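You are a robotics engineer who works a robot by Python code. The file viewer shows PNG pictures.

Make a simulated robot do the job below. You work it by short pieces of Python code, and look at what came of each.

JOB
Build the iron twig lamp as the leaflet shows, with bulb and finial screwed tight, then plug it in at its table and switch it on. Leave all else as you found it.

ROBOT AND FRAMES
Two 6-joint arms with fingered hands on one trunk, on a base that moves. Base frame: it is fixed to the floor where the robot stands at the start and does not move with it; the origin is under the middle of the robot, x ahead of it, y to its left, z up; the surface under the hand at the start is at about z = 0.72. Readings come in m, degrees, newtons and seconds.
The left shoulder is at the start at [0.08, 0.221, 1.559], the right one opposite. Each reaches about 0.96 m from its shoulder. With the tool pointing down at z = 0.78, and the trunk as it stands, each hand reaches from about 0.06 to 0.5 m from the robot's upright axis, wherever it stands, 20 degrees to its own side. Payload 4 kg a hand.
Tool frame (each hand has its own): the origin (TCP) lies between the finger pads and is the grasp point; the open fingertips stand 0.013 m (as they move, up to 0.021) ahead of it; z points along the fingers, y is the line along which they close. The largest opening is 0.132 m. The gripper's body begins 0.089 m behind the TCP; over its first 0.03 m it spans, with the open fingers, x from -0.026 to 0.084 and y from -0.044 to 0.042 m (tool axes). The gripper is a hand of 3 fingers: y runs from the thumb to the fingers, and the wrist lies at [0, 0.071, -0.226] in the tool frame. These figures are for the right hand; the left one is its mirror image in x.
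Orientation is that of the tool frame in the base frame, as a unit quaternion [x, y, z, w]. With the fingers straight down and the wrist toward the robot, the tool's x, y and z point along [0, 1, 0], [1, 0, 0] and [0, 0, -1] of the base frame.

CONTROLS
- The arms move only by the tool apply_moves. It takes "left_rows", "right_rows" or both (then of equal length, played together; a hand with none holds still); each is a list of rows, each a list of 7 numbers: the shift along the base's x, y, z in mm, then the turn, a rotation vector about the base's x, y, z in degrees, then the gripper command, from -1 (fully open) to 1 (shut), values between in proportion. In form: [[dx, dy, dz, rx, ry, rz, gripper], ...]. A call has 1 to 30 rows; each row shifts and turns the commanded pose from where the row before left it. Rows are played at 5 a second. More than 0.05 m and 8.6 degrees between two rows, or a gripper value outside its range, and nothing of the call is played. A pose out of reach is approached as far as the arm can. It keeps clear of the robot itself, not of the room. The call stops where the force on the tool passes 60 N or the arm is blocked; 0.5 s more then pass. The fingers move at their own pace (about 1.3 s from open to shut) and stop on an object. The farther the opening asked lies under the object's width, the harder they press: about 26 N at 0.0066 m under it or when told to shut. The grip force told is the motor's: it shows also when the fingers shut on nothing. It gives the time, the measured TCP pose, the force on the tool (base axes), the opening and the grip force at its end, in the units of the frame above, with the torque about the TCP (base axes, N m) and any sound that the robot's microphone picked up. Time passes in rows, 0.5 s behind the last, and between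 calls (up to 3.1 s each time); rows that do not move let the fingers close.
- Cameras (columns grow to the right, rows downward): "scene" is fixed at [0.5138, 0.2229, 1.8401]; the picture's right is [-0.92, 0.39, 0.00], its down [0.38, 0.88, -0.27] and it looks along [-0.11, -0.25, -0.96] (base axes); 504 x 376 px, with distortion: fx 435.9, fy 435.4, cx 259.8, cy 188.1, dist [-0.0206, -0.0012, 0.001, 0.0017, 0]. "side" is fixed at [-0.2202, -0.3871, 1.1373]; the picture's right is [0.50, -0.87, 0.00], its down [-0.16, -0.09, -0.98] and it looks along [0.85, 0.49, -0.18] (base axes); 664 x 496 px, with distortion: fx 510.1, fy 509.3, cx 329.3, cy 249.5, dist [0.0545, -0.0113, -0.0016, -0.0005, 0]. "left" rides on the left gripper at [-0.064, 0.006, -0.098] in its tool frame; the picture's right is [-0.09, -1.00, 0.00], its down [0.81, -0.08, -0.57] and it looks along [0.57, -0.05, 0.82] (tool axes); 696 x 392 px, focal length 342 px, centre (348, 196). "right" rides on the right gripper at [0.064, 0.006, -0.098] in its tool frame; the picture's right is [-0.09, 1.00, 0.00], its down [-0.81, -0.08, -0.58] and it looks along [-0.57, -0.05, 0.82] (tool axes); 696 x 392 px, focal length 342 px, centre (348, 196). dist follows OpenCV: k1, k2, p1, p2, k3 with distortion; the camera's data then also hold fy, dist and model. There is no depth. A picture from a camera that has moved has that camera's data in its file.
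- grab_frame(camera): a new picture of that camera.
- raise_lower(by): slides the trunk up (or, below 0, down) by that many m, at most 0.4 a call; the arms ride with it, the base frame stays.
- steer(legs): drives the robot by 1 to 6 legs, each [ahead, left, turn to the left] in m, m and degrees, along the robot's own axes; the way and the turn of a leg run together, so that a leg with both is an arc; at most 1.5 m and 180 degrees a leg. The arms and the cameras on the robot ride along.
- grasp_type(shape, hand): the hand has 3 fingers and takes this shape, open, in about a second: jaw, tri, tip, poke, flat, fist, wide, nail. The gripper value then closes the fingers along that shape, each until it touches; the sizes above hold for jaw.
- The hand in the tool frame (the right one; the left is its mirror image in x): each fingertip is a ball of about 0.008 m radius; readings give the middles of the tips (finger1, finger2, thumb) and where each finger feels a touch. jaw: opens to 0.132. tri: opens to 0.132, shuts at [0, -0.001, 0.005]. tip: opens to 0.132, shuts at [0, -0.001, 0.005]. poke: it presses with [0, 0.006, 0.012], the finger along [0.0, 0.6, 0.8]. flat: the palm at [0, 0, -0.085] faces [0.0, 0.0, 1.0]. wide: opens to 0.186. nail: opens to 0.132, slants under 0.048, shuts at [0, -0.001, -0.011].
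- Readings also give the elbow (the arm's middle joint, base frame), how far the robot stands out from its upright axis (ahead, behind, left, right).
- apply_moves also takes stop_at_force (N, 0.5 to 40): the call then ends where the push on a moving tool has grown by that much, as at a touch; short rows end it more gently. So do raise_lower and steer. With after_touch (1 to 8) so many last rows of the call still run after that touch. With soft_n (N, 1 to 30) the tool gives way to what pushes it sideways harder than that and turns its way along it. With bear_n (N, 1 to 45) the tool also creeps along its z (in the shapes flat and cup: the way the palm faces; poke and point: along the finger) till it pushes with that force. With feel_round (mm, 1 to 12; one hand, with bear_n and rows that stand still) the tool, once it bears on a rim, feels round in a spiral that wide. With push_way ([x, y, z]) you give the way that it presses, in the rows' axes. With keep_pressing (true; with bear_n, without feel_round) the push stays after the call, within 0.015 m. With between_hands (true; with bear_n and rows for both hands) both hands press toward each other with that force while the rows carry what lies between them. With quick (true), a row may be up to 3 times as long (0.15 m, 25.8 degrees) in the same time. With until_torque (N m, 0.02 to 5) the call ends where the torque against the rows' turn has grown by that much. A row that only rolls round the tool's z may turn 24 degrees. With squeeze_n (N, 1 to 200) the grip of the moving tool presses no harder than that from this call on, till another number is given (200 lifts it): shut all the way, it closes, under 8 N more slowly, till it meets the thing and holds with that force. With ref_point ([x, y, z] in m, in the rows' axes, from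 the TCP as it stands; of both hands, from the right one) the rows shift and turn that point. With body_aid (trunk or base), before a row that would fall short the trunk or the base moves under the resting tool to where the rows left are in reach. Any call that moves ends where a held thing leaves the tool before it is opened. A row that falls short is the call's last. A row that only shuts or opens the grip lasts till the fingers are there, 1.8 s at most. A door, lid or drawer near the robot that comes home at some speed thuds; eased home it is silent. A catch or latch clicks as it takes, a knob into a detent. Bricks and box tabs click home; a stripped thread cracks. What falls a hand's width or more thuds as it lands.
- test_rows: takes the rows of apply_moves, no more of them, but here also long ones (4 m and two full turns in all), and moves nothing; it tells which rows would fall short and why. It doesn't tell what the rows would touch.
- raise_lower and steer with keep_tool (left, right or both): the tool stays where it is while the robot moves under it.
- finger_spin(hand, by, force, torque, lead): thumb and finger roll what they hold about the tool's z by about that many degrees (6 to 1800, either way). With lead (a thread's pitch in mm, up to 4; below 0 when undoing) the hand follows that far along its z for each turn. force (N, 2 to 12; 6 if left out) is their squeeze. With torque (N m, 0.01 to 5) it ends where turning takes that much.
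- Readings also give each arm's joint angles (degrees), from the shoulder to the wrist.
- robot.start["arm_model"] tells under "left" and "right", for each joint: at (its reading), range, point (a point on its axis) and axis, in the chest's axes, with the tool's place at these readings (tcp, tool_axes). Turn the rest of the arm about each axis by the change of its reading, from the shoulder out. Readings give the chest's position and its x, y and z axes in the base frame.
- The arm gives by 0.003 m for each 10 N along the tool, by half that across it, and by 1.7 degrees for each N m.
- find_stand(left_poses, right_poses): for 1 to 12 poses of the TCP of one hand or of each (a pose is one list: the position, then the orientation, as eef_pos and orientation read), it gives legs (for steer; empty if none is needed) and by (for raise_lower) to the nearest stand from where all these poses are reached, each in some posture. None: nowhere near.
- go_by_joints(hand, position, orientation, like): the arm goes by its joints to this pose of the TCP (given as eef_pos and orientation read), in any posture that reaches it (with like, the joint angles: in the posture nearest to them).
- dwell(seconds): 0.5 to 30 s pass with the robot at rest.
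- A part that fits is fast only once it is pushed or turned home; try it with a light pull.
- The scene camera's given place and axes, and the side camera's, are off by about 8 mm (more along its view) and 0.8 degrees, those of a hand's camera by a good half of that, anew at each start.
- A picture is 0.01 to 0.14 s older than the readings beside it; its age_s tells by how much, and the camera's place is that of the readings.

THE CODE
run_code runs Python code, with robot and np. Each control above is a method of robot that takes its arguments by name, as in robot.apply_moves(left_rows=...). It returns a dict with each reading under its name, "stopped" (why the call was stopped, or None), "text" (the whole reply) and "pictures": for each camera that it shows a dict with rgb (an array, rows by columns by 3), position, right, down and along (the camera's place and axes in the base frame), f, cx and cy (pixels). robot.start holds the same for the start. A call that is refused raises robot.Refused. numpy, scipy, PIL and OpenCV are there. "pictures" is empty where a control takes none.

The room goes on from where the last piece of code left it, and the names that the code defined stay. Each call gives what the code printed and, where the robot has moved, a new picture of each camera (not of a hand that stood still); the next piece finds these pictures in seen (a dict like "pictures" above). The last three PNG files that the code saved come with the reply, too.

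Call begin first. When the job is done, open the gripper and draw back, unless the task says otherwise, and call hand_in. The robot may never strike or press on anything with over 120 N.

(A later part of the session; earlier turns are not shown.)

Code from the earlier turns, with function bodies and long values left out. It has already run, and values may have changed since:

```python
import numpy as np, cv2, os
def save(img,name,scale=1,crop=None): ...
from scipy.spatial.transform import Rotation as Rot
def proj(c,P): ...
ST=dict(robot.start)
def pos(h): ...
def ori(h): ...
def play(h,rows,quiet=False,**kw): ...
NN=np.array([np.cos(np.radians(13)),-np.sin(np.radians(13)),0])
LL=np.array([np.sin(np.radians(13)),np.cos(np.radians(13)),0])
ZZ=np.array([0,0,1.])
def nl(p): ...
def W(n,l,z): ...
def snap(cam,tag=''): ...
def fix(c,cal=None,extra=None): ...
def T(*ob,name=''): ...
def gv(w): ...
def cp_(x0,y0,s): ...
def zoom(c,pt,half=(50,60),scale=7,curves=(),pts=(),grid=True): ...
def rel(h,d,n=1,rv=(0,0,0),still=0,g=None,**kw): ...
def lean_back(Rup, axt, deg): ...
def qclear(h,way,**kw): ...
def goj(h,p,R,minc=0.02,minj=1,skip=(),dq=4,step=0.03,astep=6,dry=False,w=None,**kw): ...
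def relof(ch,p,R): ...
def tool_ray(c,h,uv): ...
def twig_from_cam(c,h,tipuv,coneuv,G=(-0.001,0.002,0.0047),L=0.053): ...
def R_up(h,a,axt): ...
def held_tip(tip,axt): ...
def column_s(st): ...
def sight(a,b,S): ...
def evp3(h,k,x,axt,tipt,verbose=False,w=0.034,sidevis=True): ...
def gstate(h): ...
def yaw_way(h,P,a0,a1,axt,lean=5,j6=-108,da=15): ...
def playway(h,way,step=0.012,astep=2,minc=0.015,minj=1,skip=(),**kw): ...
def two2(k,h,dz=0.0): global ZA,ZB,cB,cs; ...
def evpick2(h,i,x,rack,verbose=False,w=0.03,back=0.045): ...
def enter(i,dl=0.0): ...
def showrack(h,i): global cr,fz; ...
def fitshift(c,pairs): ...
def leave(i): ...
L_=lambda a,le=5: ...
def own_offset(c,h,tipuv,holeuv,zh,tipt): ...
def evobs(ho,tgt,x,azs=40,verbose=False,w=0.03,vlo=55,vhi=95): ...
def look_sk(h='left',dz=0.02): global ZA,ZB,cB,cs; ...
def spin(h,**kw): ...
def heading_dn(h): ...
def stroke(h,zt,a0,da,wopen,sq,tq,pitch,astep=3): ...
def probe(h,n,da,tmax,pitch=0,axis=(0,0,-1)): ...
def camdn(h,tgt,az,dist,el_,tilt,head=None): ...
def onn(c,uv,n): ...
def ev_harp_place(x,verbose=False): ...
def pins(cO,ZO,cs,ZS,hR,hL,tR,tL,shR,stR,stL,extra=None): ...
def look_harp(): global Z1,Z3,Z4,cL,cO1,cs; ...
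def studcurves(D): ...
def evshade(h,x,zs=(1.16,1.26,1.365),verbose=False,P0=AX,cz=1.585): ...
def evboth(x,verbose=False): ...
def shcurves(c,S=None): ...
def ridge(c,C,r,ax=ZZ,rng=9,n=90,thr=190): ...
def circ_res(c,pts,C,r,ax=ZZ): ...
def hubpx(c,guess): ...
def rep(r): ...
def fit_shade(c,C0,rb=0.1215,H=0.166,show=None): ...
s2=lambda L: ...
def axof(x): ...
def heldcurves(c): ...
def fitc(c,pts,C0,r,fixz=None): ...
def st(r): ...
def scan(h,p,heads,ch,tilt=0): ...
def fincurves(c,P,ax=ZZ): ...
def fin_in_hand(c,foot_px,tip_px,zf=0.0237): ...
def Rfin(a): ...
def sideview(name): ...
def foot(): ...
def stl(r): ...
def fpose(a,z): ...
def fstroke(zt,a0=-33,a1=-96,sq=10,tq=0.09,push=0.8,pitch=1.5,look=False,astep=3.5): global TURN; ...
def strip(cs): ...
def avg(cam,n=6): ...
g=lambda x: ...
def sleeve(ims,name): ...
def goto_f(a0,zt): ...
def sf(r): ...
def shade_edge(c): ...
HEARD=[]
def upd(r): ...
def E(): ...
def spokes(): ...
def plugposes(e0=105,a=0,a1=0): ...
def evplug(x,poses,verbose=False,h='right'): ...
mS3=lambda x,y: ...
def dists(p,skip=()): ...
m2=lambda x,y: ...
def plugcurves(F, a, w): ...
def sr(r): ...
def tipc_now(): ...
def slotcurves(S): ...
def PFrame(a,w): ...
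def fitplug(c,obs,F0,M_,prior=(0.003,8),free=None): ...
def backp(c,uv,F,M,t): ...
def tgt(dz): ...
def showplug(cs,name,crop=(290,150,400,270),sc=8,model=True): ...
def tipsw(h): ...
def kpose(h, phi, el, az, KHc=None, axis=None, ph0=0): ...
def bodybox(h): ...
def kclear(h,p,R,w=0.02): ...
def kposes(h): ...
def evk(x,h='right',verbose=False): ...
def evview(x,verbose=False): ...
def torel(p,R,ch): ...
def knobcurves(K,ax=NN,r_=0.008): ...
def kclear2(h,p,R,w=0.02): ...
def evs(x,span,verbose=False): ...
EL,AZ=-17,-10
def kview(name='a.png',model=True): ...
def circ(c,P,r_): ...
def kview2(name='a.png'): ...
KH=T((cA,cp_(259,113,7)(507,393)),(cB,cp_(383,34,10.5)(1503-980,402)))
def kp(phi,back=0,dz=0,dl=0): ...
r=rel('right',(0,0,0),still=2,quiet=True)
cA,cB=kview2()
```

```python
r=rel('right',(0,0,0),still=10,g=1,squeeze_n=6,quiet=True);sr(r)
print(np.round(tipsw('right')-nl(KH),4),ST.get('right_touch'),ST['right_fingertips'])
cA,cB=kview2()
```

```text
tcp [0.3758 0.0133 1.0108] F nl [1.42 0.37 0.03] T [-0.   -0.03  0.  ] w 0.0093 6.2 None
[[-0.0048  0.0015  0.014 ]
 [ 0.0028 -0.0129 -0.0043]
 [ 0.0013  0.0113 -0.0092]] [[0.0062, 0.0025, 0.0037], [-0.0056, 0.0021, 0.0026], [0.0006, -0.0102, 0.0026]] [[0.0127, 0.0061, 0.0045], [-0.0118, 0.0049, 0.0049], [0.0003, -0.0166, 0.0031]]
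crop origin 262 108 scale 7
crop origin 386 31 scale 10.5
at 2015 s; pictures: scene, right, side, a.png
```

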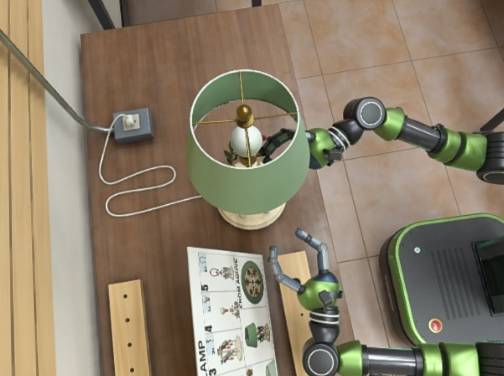

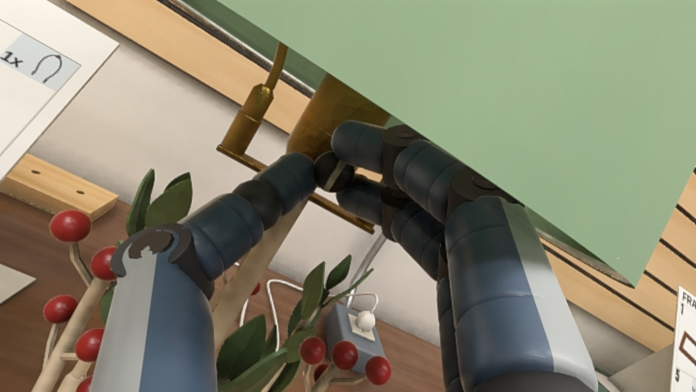

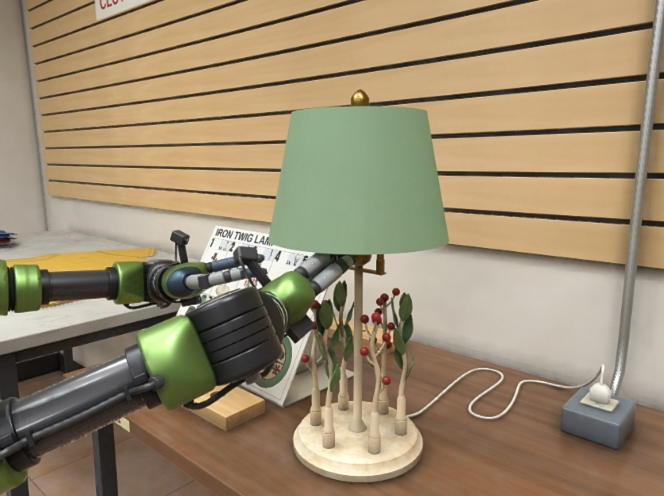

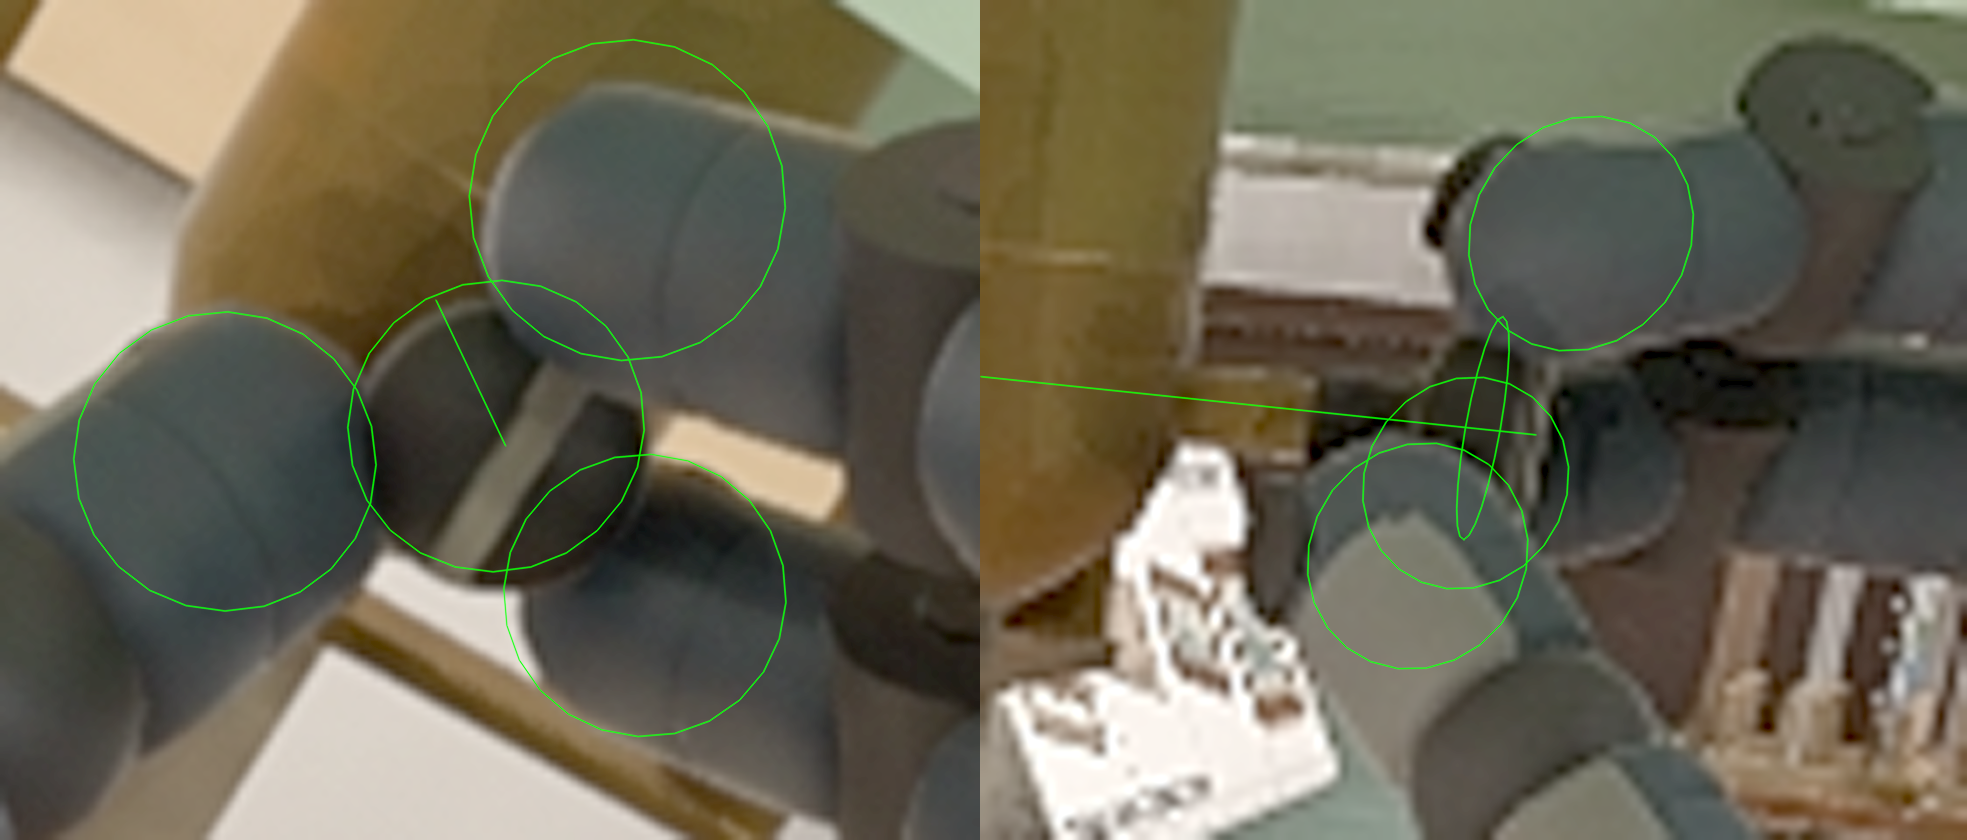

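```python
GC=np.array([0,-0.0022,0.0035])
Rk0=kp(0)[1]
def phi_now(): return float(Rot.from_matrix(ori('right')@Rk0.T).as_rotvec(degrees=True)@NN)
def kturn(da,n,Fprev=np.zeros(3),tmax=0.15):
    F=np.array(Fprev,float)
    for i in range(n):
        sh=np.where(np.abs(F)>0.8,F,0)*0.25
        k=int(np.ceil(abs(da)/3))
        rows=[[*(sh/k),*(NN*da/k),1]]*k+[[0,0,0,0,0,0,1]]*2
        r=play('right',rows,quiet=True,ref_point=[float(v) for v in ori('right')@GC])
        F=np.array(r.get('right_mean force') or r['right_contact_force']);Tq=-np.array(r['right_torque'])@NN
        c=kclear2('right',pos('right'),ori('right'),w=0.014)
        print('phi %.1f'%phi_now(),'F',np.round(nl(F),2),'tq %.2f'%Tq,'w',r['right_width'],'ctr',np.round((nl(pos('right')+ori('right')@GC)-nl(KH))*1000,1),'clr',np.round(np.array(c)*1000),r['stopped'])
        if r['stopped'] or r.get('heard') or np.linalg.norm(F[:2])>3.5 or abs(F[2])>6 or abs(Tq)>tmax: break
    return F
print(phi_now())
c_0=cA
F=kturn(6,2,Fprev=W(1.42,0.37,0))
cA,cB=kview2()
```

```text
-37.80064355616635
phi -32.2 F [ 1.98  1.28 -0.01] tq 0.01 w 0.0093 ctr [-0.6 -0.  -0.7] clr [ 8. 19. 21. 19.] None
phi -25.9 F [1.19 1.86 0.03] tq 0.03 w 0.0094 ctr [-0.3 -0.2 -0.7] clr [10. 19. 21. 24.] None
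crop origin 261 108 scale 7
crop origin 386 31 scale 10.5
at 2017 s; pictures: scene, right, side, a.png
```

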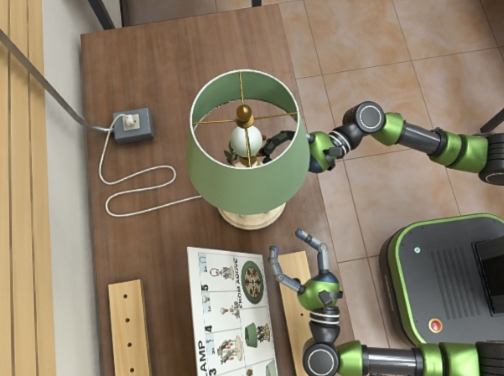

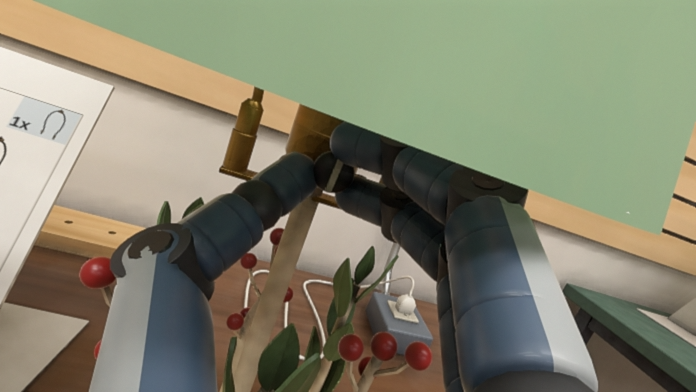

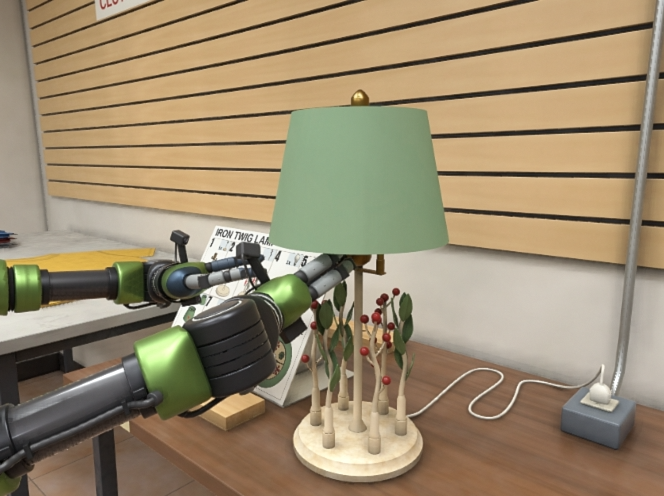

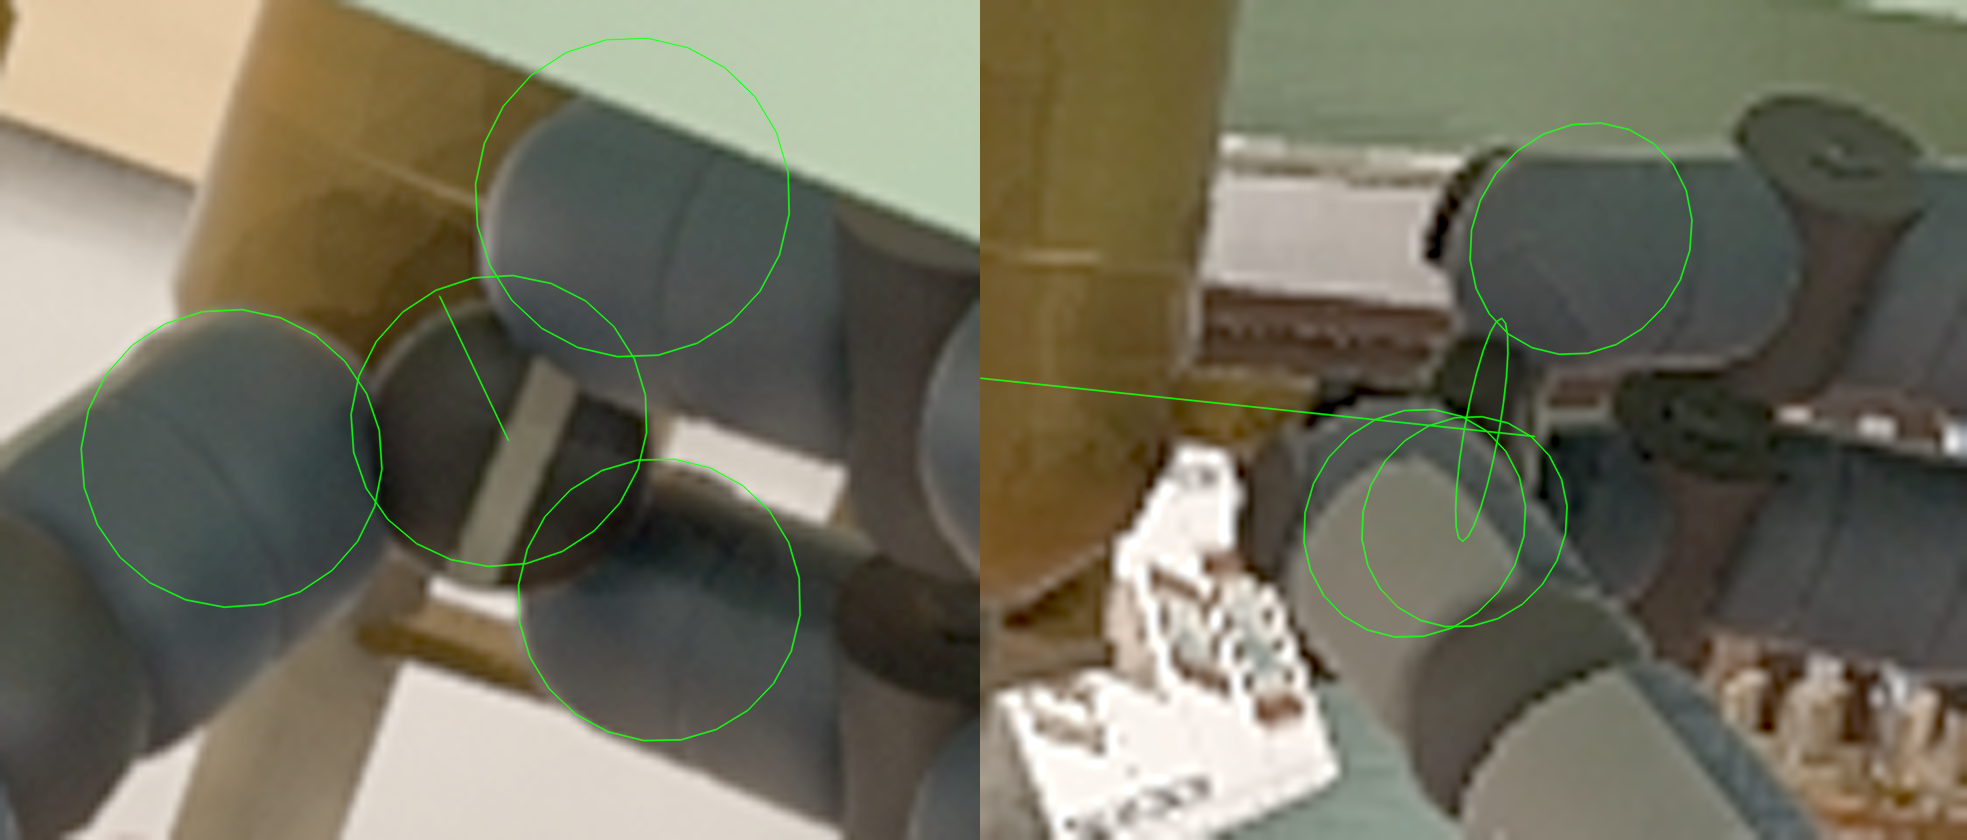

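```python
def barang(c,show=False):
    # sample the knob face plane, find bright bar direction (deg clockwise from vertical, seen from the robot)
    cf=fix(c);K=KH-0.0048*NN;u=np.linspace(-0.011,0.011,111)
    X,Y=np.meshgrid(u,u[::-1]);P=K+X[...,None]*(-LL)+Y[...,None]*ZZ
    uv=proj(cf,P.reshape(-1,3)).reshape(111,111,2).astype(np.float32)
    im=cv2.remap(np.ascontiguousarray(c['rgb']),uv[...,0],uv[...,1],cv2.INTER_CUBIC)
    return im
def tqm(n=6):
    o=[]
    for i in range(n):
        r=upd(robot.dwell(seconds=0.5));o.append(nl(r['right_torque']))
    return np.round(np.mean(o,0),3)
print('tq',tqm())
c_1=snap('right')
r=rel('right',(0,0,0),still=4,g=1,squeeze_n=14,quiet=True);F=sr(r)
F=kturn(5,2,Fprev=F)
print('tq',tqm())
c_2=snap('right')
ims=[cv2.resize(g(barang(c)).astype(np.uint8),None,fx=5,fy=5,interpolation=cv2.INTER_CUBIC) for c in (c_0,c_1,c_2)]
save(np.hstack(ims),'b.png')
```

```text
tq [-0.017 -0.021 -0.008]
tcp [0.3771 0.0153 1.0107] F nl [2.85 2.51 0.05] T [-0.05 -0.01 -0.01] w 0.0082 14.3 None
phi -21.0 F [ 1.84  2.8  -0.1 ] tq 0.06 w 0.0082 ctr [ 0.6 -0.2 -0.7] clr [12. 17. 20. 28.] None
phi -15.9 F [1.82 0.76 0.38] tq 0.04 w 0.008 ctr [ 2.1  1.6 -0.7] clr [15. 16. 19. 26.] None
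tq [-0.026 -0.035 -0.018]
at 2026 s; pictures: scene, right, side, b.png
```

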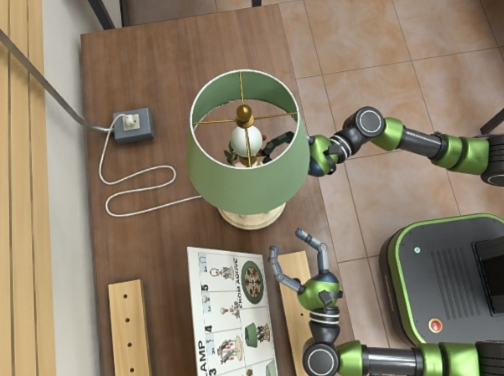

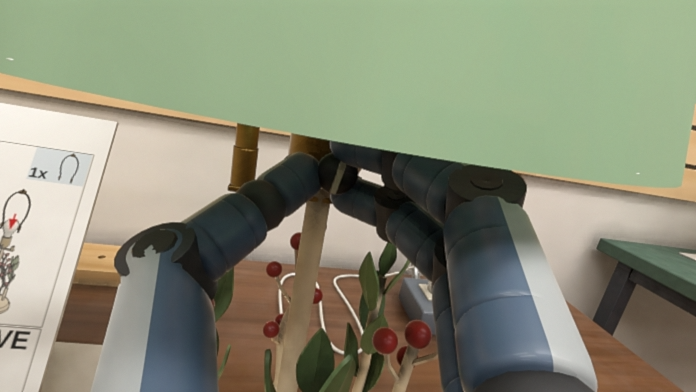

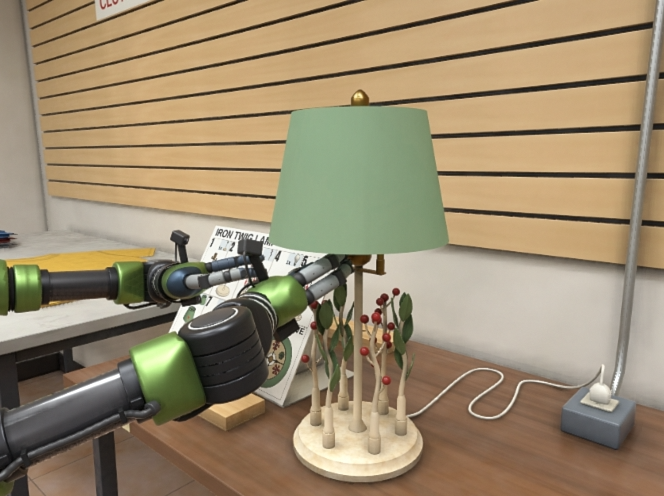

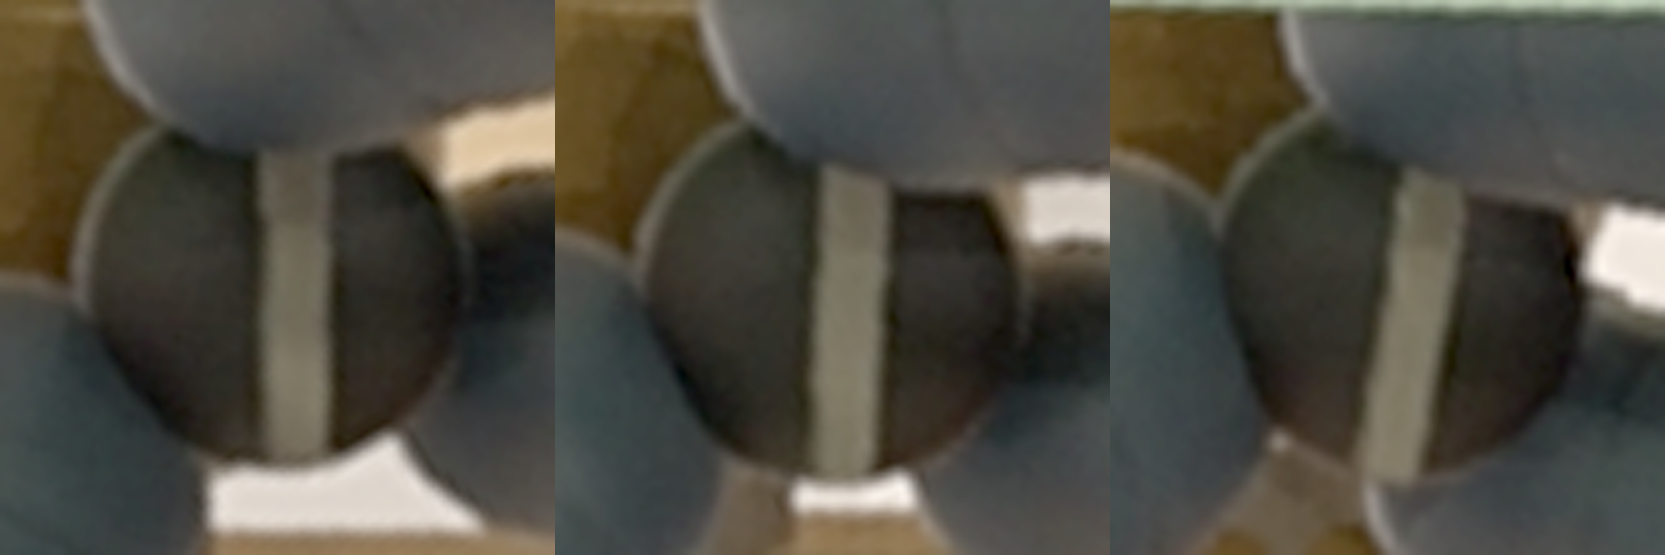

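```python
r=rel('right',(0,0,0),still=3,g=1,squeeze_n=18,quiet=True);F=sr(r)
cs=[]
for i in range(3):
    F=kturn(6,1,Fprev=F);cs.append(snap('right'))
    if ST.get('stopped') or np.linalg.norm(F[:2])>3.8: break
ims=[cv2.resize(g(barang(c)).astype(np.uint8),None,fx=5,fy=5,interpolation=cv2.INTER_CUBIC) for c in cs]
save(np.hstack(ims),'b.png');print(HEARD[-2:],ST['right_fingertips'],ST.get('right_touch'))
kview('a.png',model=False);
```

```text
tcp [0.3787 0.0149 1.0102] F nl [0.75 0.9  0.08] T [-0.04 -0.06  0.02] w 0.0068 12.8 None
phi -10.1 F [ 0.46  1.69 -0.11] tq 0.05 w 0.0066 ctr [ 2.5  1.6 -0.3] clr [17. 16. 18. 23.] None
phi -4.0 F [0.72 1.39 0.13] tq 0.04 w 0.0067 ctr [ 1.7  1.3 -0.5] clr [18. 16. 18. 20.] None
phi 1.8 F [0.33 0.97 0.24] tq 0.00 w 0.0066 ctr [ 1.7  1.5 -0.3] clr [20. 17. 16. 17.] None
[(1847.7, 'snap'), (1956.7, 'snap')] [[0.0119, 0.0061, 0.0044], [-0.0121, 0.002, 0.0046], [-0.0003, -0.0145, 0.0026]] [[0.0071, 0.0031, 0.0042], [-0.0069, 0.0035, 0.0004], [0.002, -0.008, 0.0008]]
crop origin 224 94 scale 4
crop origin 360 13 scale 4
at 2030 s; pictures: scene, right, side, b.png, a.png
```

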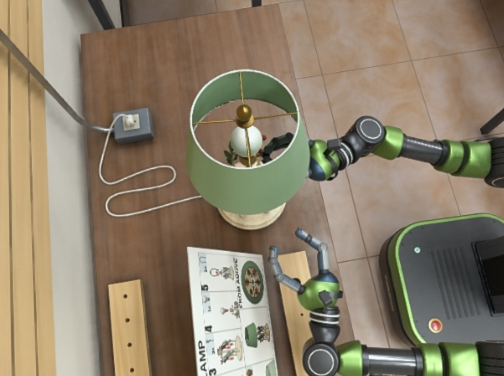

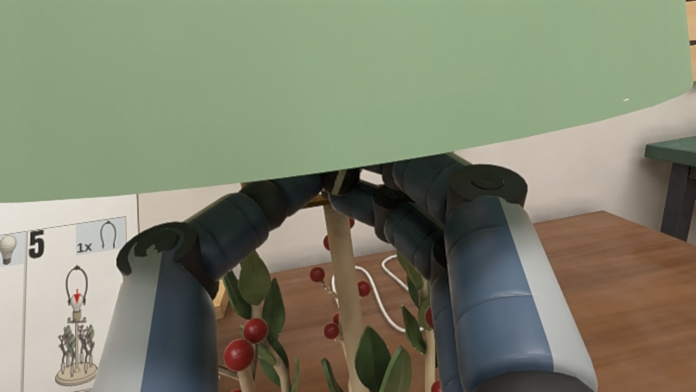

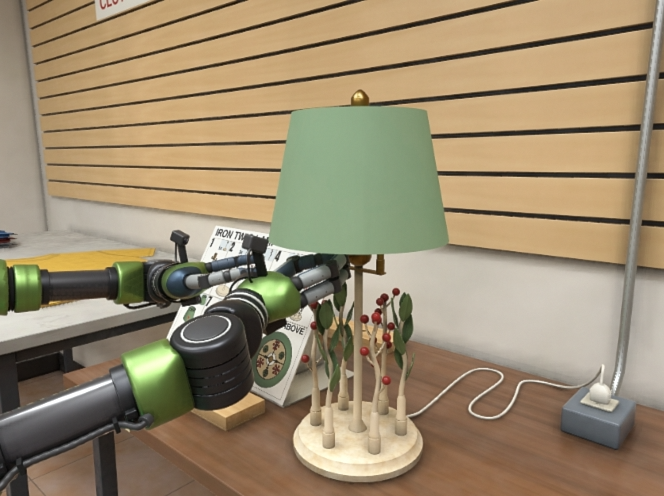

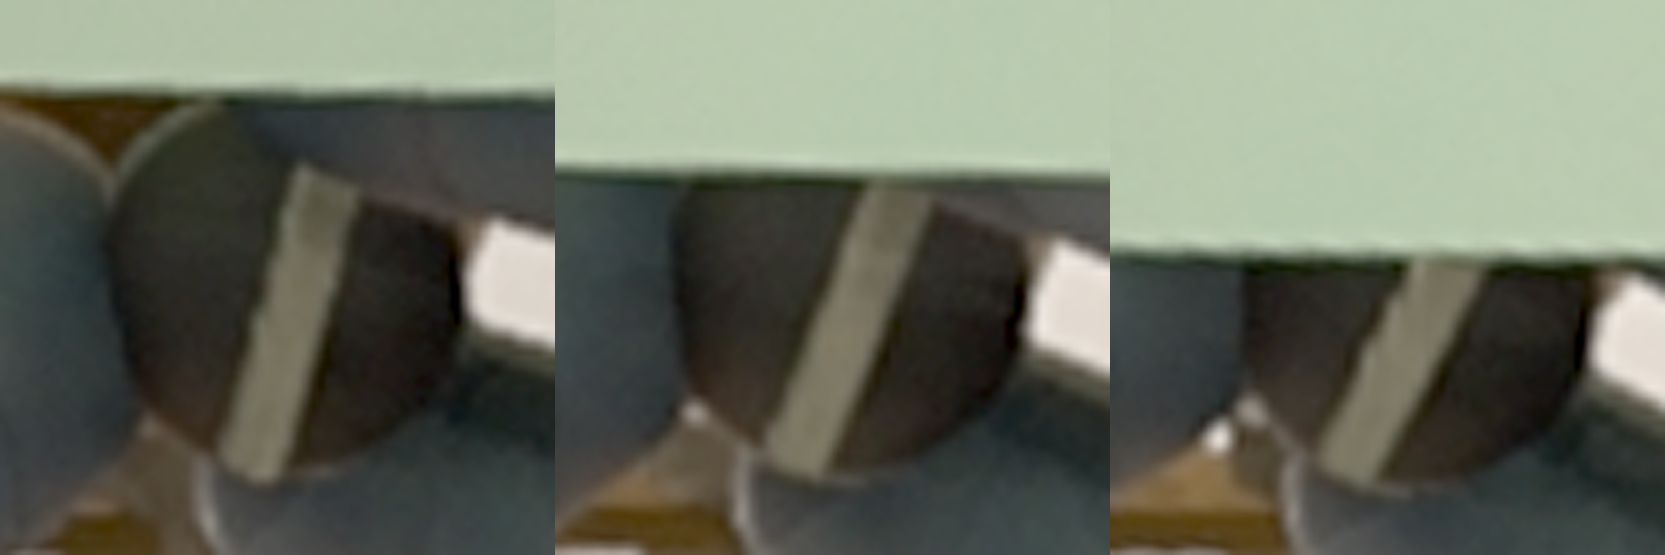

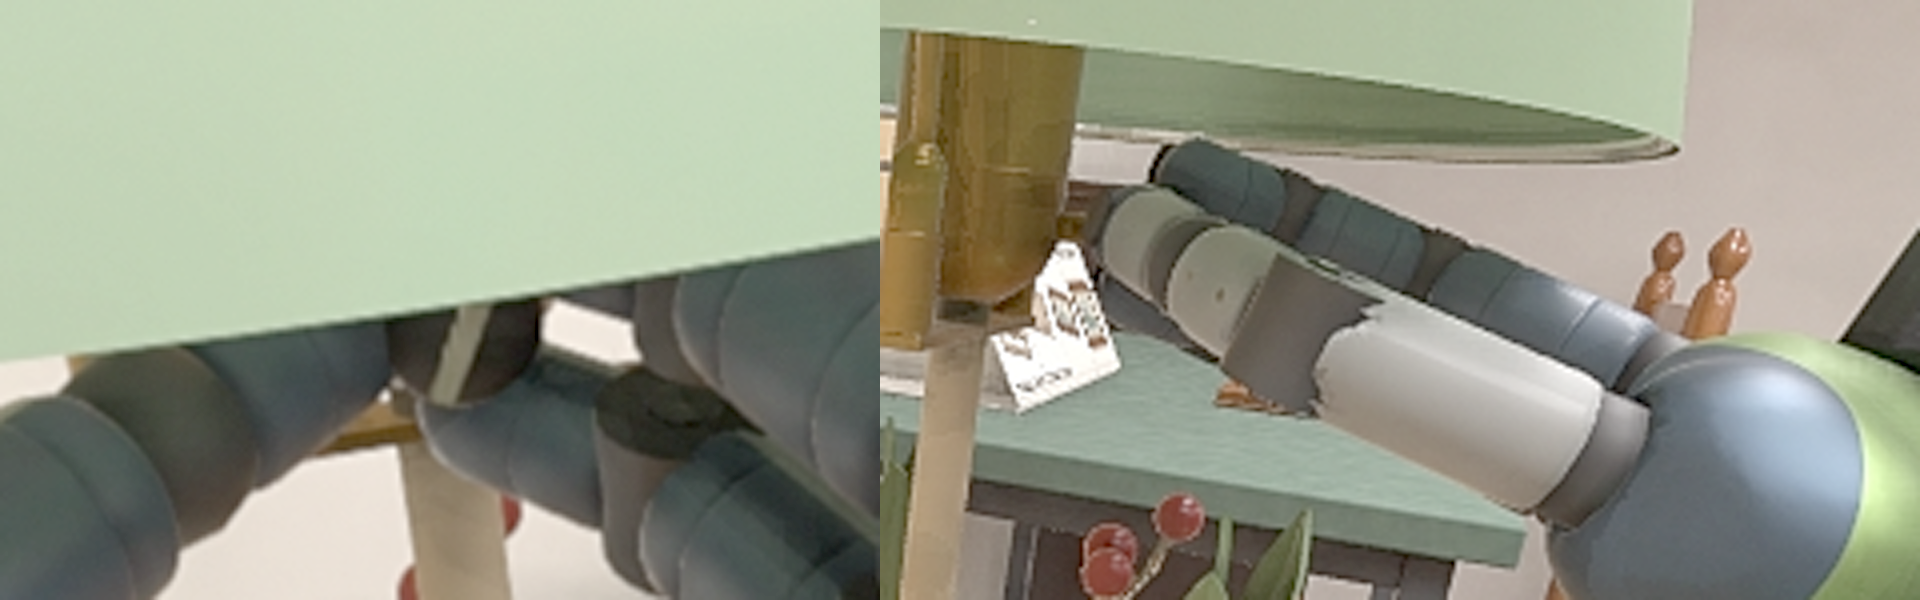

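```python
cs=[];nh=len(HEARD)
for i in range(4):
    F=kturn(5.3,1,Fprev=F);cs.append(snap('right'))
    if ST.get('stopped') or np.linalg.norm(F[:2])>3.8 or len(HEARD)>nh: break
ims=[cv2.resize(g(barang(c)).astype(np.uint8),None,fx=4,fy=4,interpolation=cv2.INTER_CUBIC) for c in cs]
save(np.hstack(ims),'b.png');print(HEARD[-2:],ST['right_fingertips'],ST.get('right_touch'),ST['right_grasp_force'])
kview('a.png',model=False);
```

```text
phi 7.2 F [ 1.34 -0.54  0.49] tq 0.02 w 0.0068 ctr [ 2.   1.6 -0.1] clr [21. 16. 15. 15.] None
phi 12.4 F [1.11 0.65 2.6 ] tq 0.04 w 0.0063 ctr [2.  1.5 0.1] clr [20. 16. 14. 12.] None
phi 17.8 F [ 0.31 -0.63  1.04] tq 0.03 w 0.0062 ctr [2.4 0.6 0.3] clr [15. 16. 12. 10.] None
phi 23.3 F [-0.21 -1.21  2.21] tq 0.01 w 0.0055 ctr [2.4 0.6 0.4] clr [10. 16. 11.  8.] None
[(1847.7, 'snap'), (1956.7, 'snap')] [[0.0118, 0.0058, 0.0051], [-0.0122, 0.001, 0.0033], [-0.0006, -0.0126, 0.0023]] [[0.007, 0.0038, 0.004], [-0.0074, 0.0026, 0.0005], [0.0012, -0.0076, 0.0001]] 18.5
crop origin 226 95 scale 4
crop origin 359 13 scale 4
at 2035 s; pictures: scene, right, side, b.png, a.png
```

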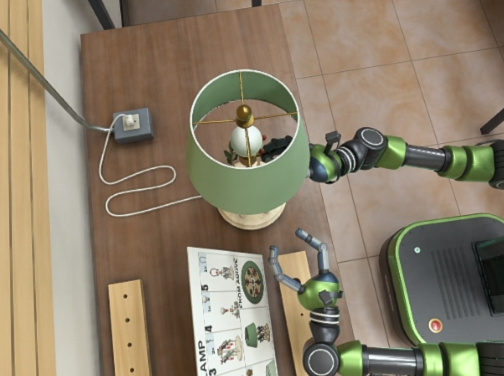

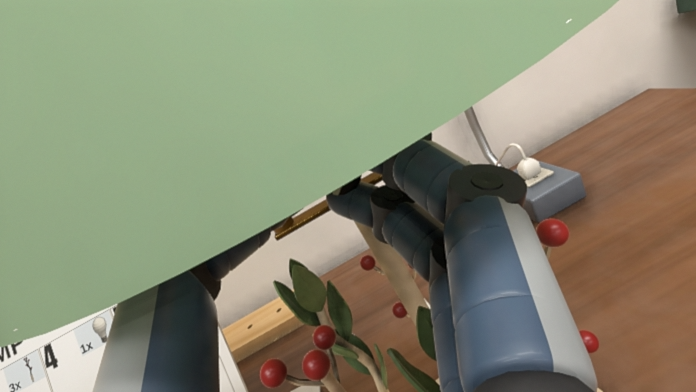

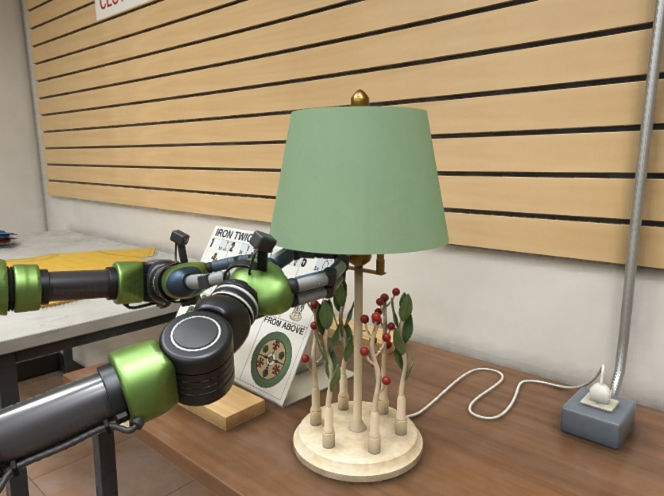

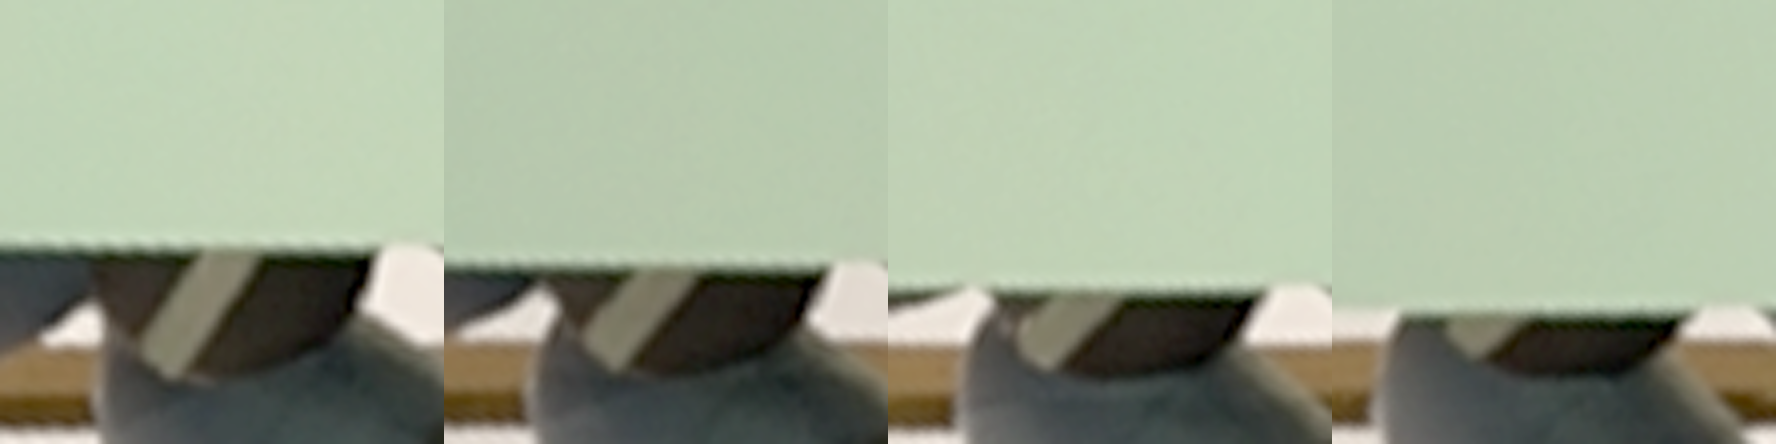

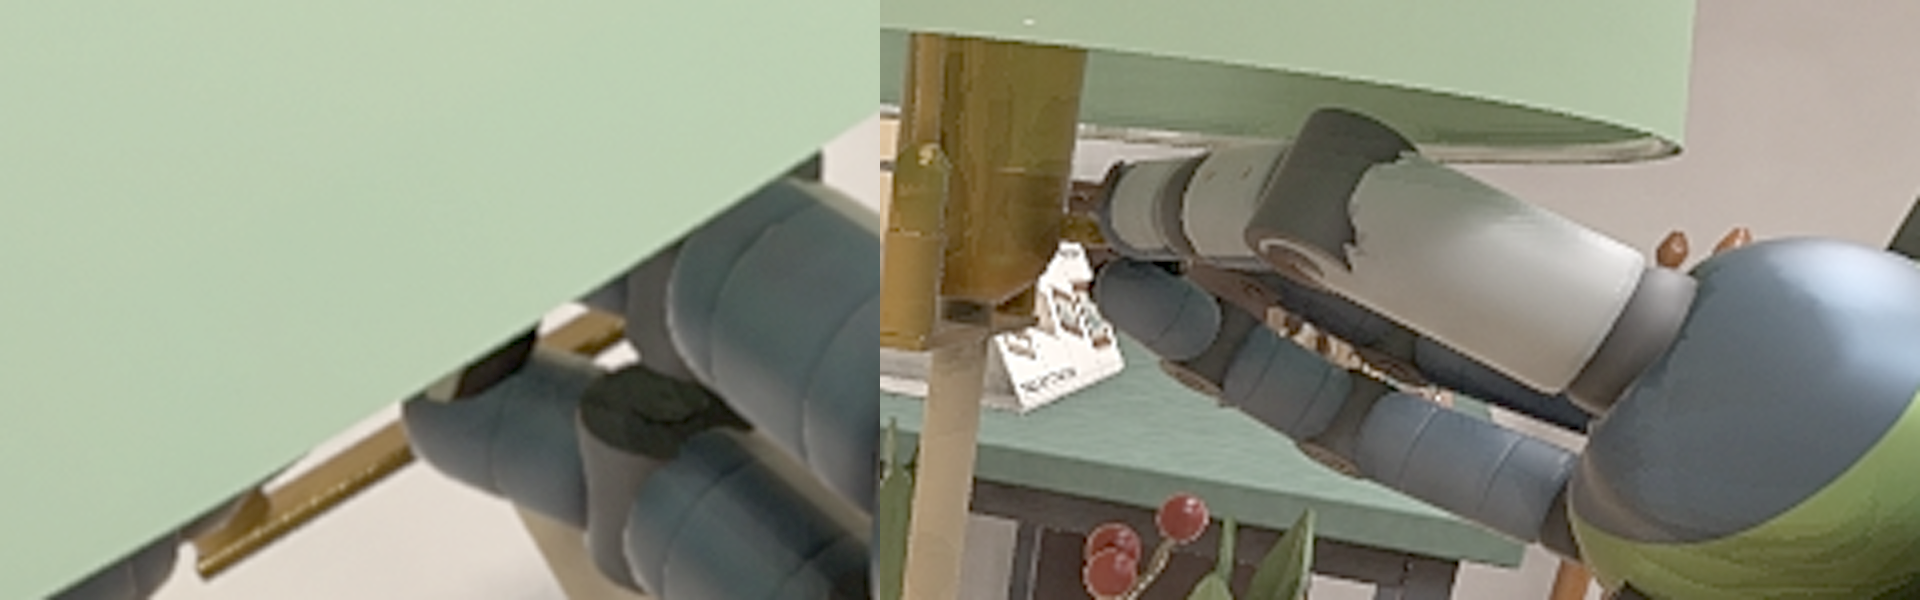

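```python
F=kturn(4,1,Fprev=F)
r=rel('right',(0,0,0),still=4,g=gv(0.026),quiet=True);sr(r)
print(np.round(np.array(kclear2('right',pos('right'),ori('right'),w=0.026))*1000))
playway('right',[kp(a) for a in (20,10,0,-10,-20,-30)],step=0.003,astep=2.5,minc=0.003,skip=('head','ltw3'),stop_at_force=2.5)
r=rel('right',(0,0,0),still=2,quiet=True);sr(r)
cA,cB=kview2();print(HEARD[-2:])
save(cv2.resize(g(barang(cA)).astype(np.uint8),None,fx=4,fy=4,interpolation=cv2.INTER_CUBIC),'b.png')
```

```text
phi 27.0 F [ 1.36 -0.41  1.39] tq 0.06 w 0.0055 ctr [2.5 0.4 0.7] clr [ 7. 15. 10.  6.] None
tcp [0.3785 0.0166 1.0098] F nl [ 0.53 -0.28 -0.02] T [ 0.   -0.01 -0.02] w 0.0256 0.0 None
[ 6. 16. 11.  5.]
-> [0.376 0.014 1.009] q [ 13.   2.   0.  98. 112. -41.  -2.] jm 29 jump 3 | body 0.018 ('lshade', 3) | fing 0.009 ('lshade', 46) 
  -> [0.376 0.013 1.011] q [ 21.   6.   0. 100.  76. -59. -16.] jm 32 jump 2 | body 0.019 ('lshade', 3) | fing 0.008 ('lshade', 11)
  clear 0.012 jm 29
right pos [ 0.3703 -0.0715  1.0109] F [0.1, 0.6, -1.1] T [0.0, -0.01, -0.02] w 0.0254 gf 0.1 q [20.9, 5.4, 0.0, 101.1, 75.7, -59.1, -14.6] stopped: None
tcp [0.3768 0.0135 1.0111] F nl [ 0.14  0.2  -0.13] T [-0.01 -0.04 -0.02] w 0.0254 0.1 None
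crop origin 261 110 scale 7
crop origin 386 31 scale 10.5
[(1847.7, 'snap'), (1956.7, 'snap')]
at 2044 s; pictures: scene, right, side, a.png, b.png
```

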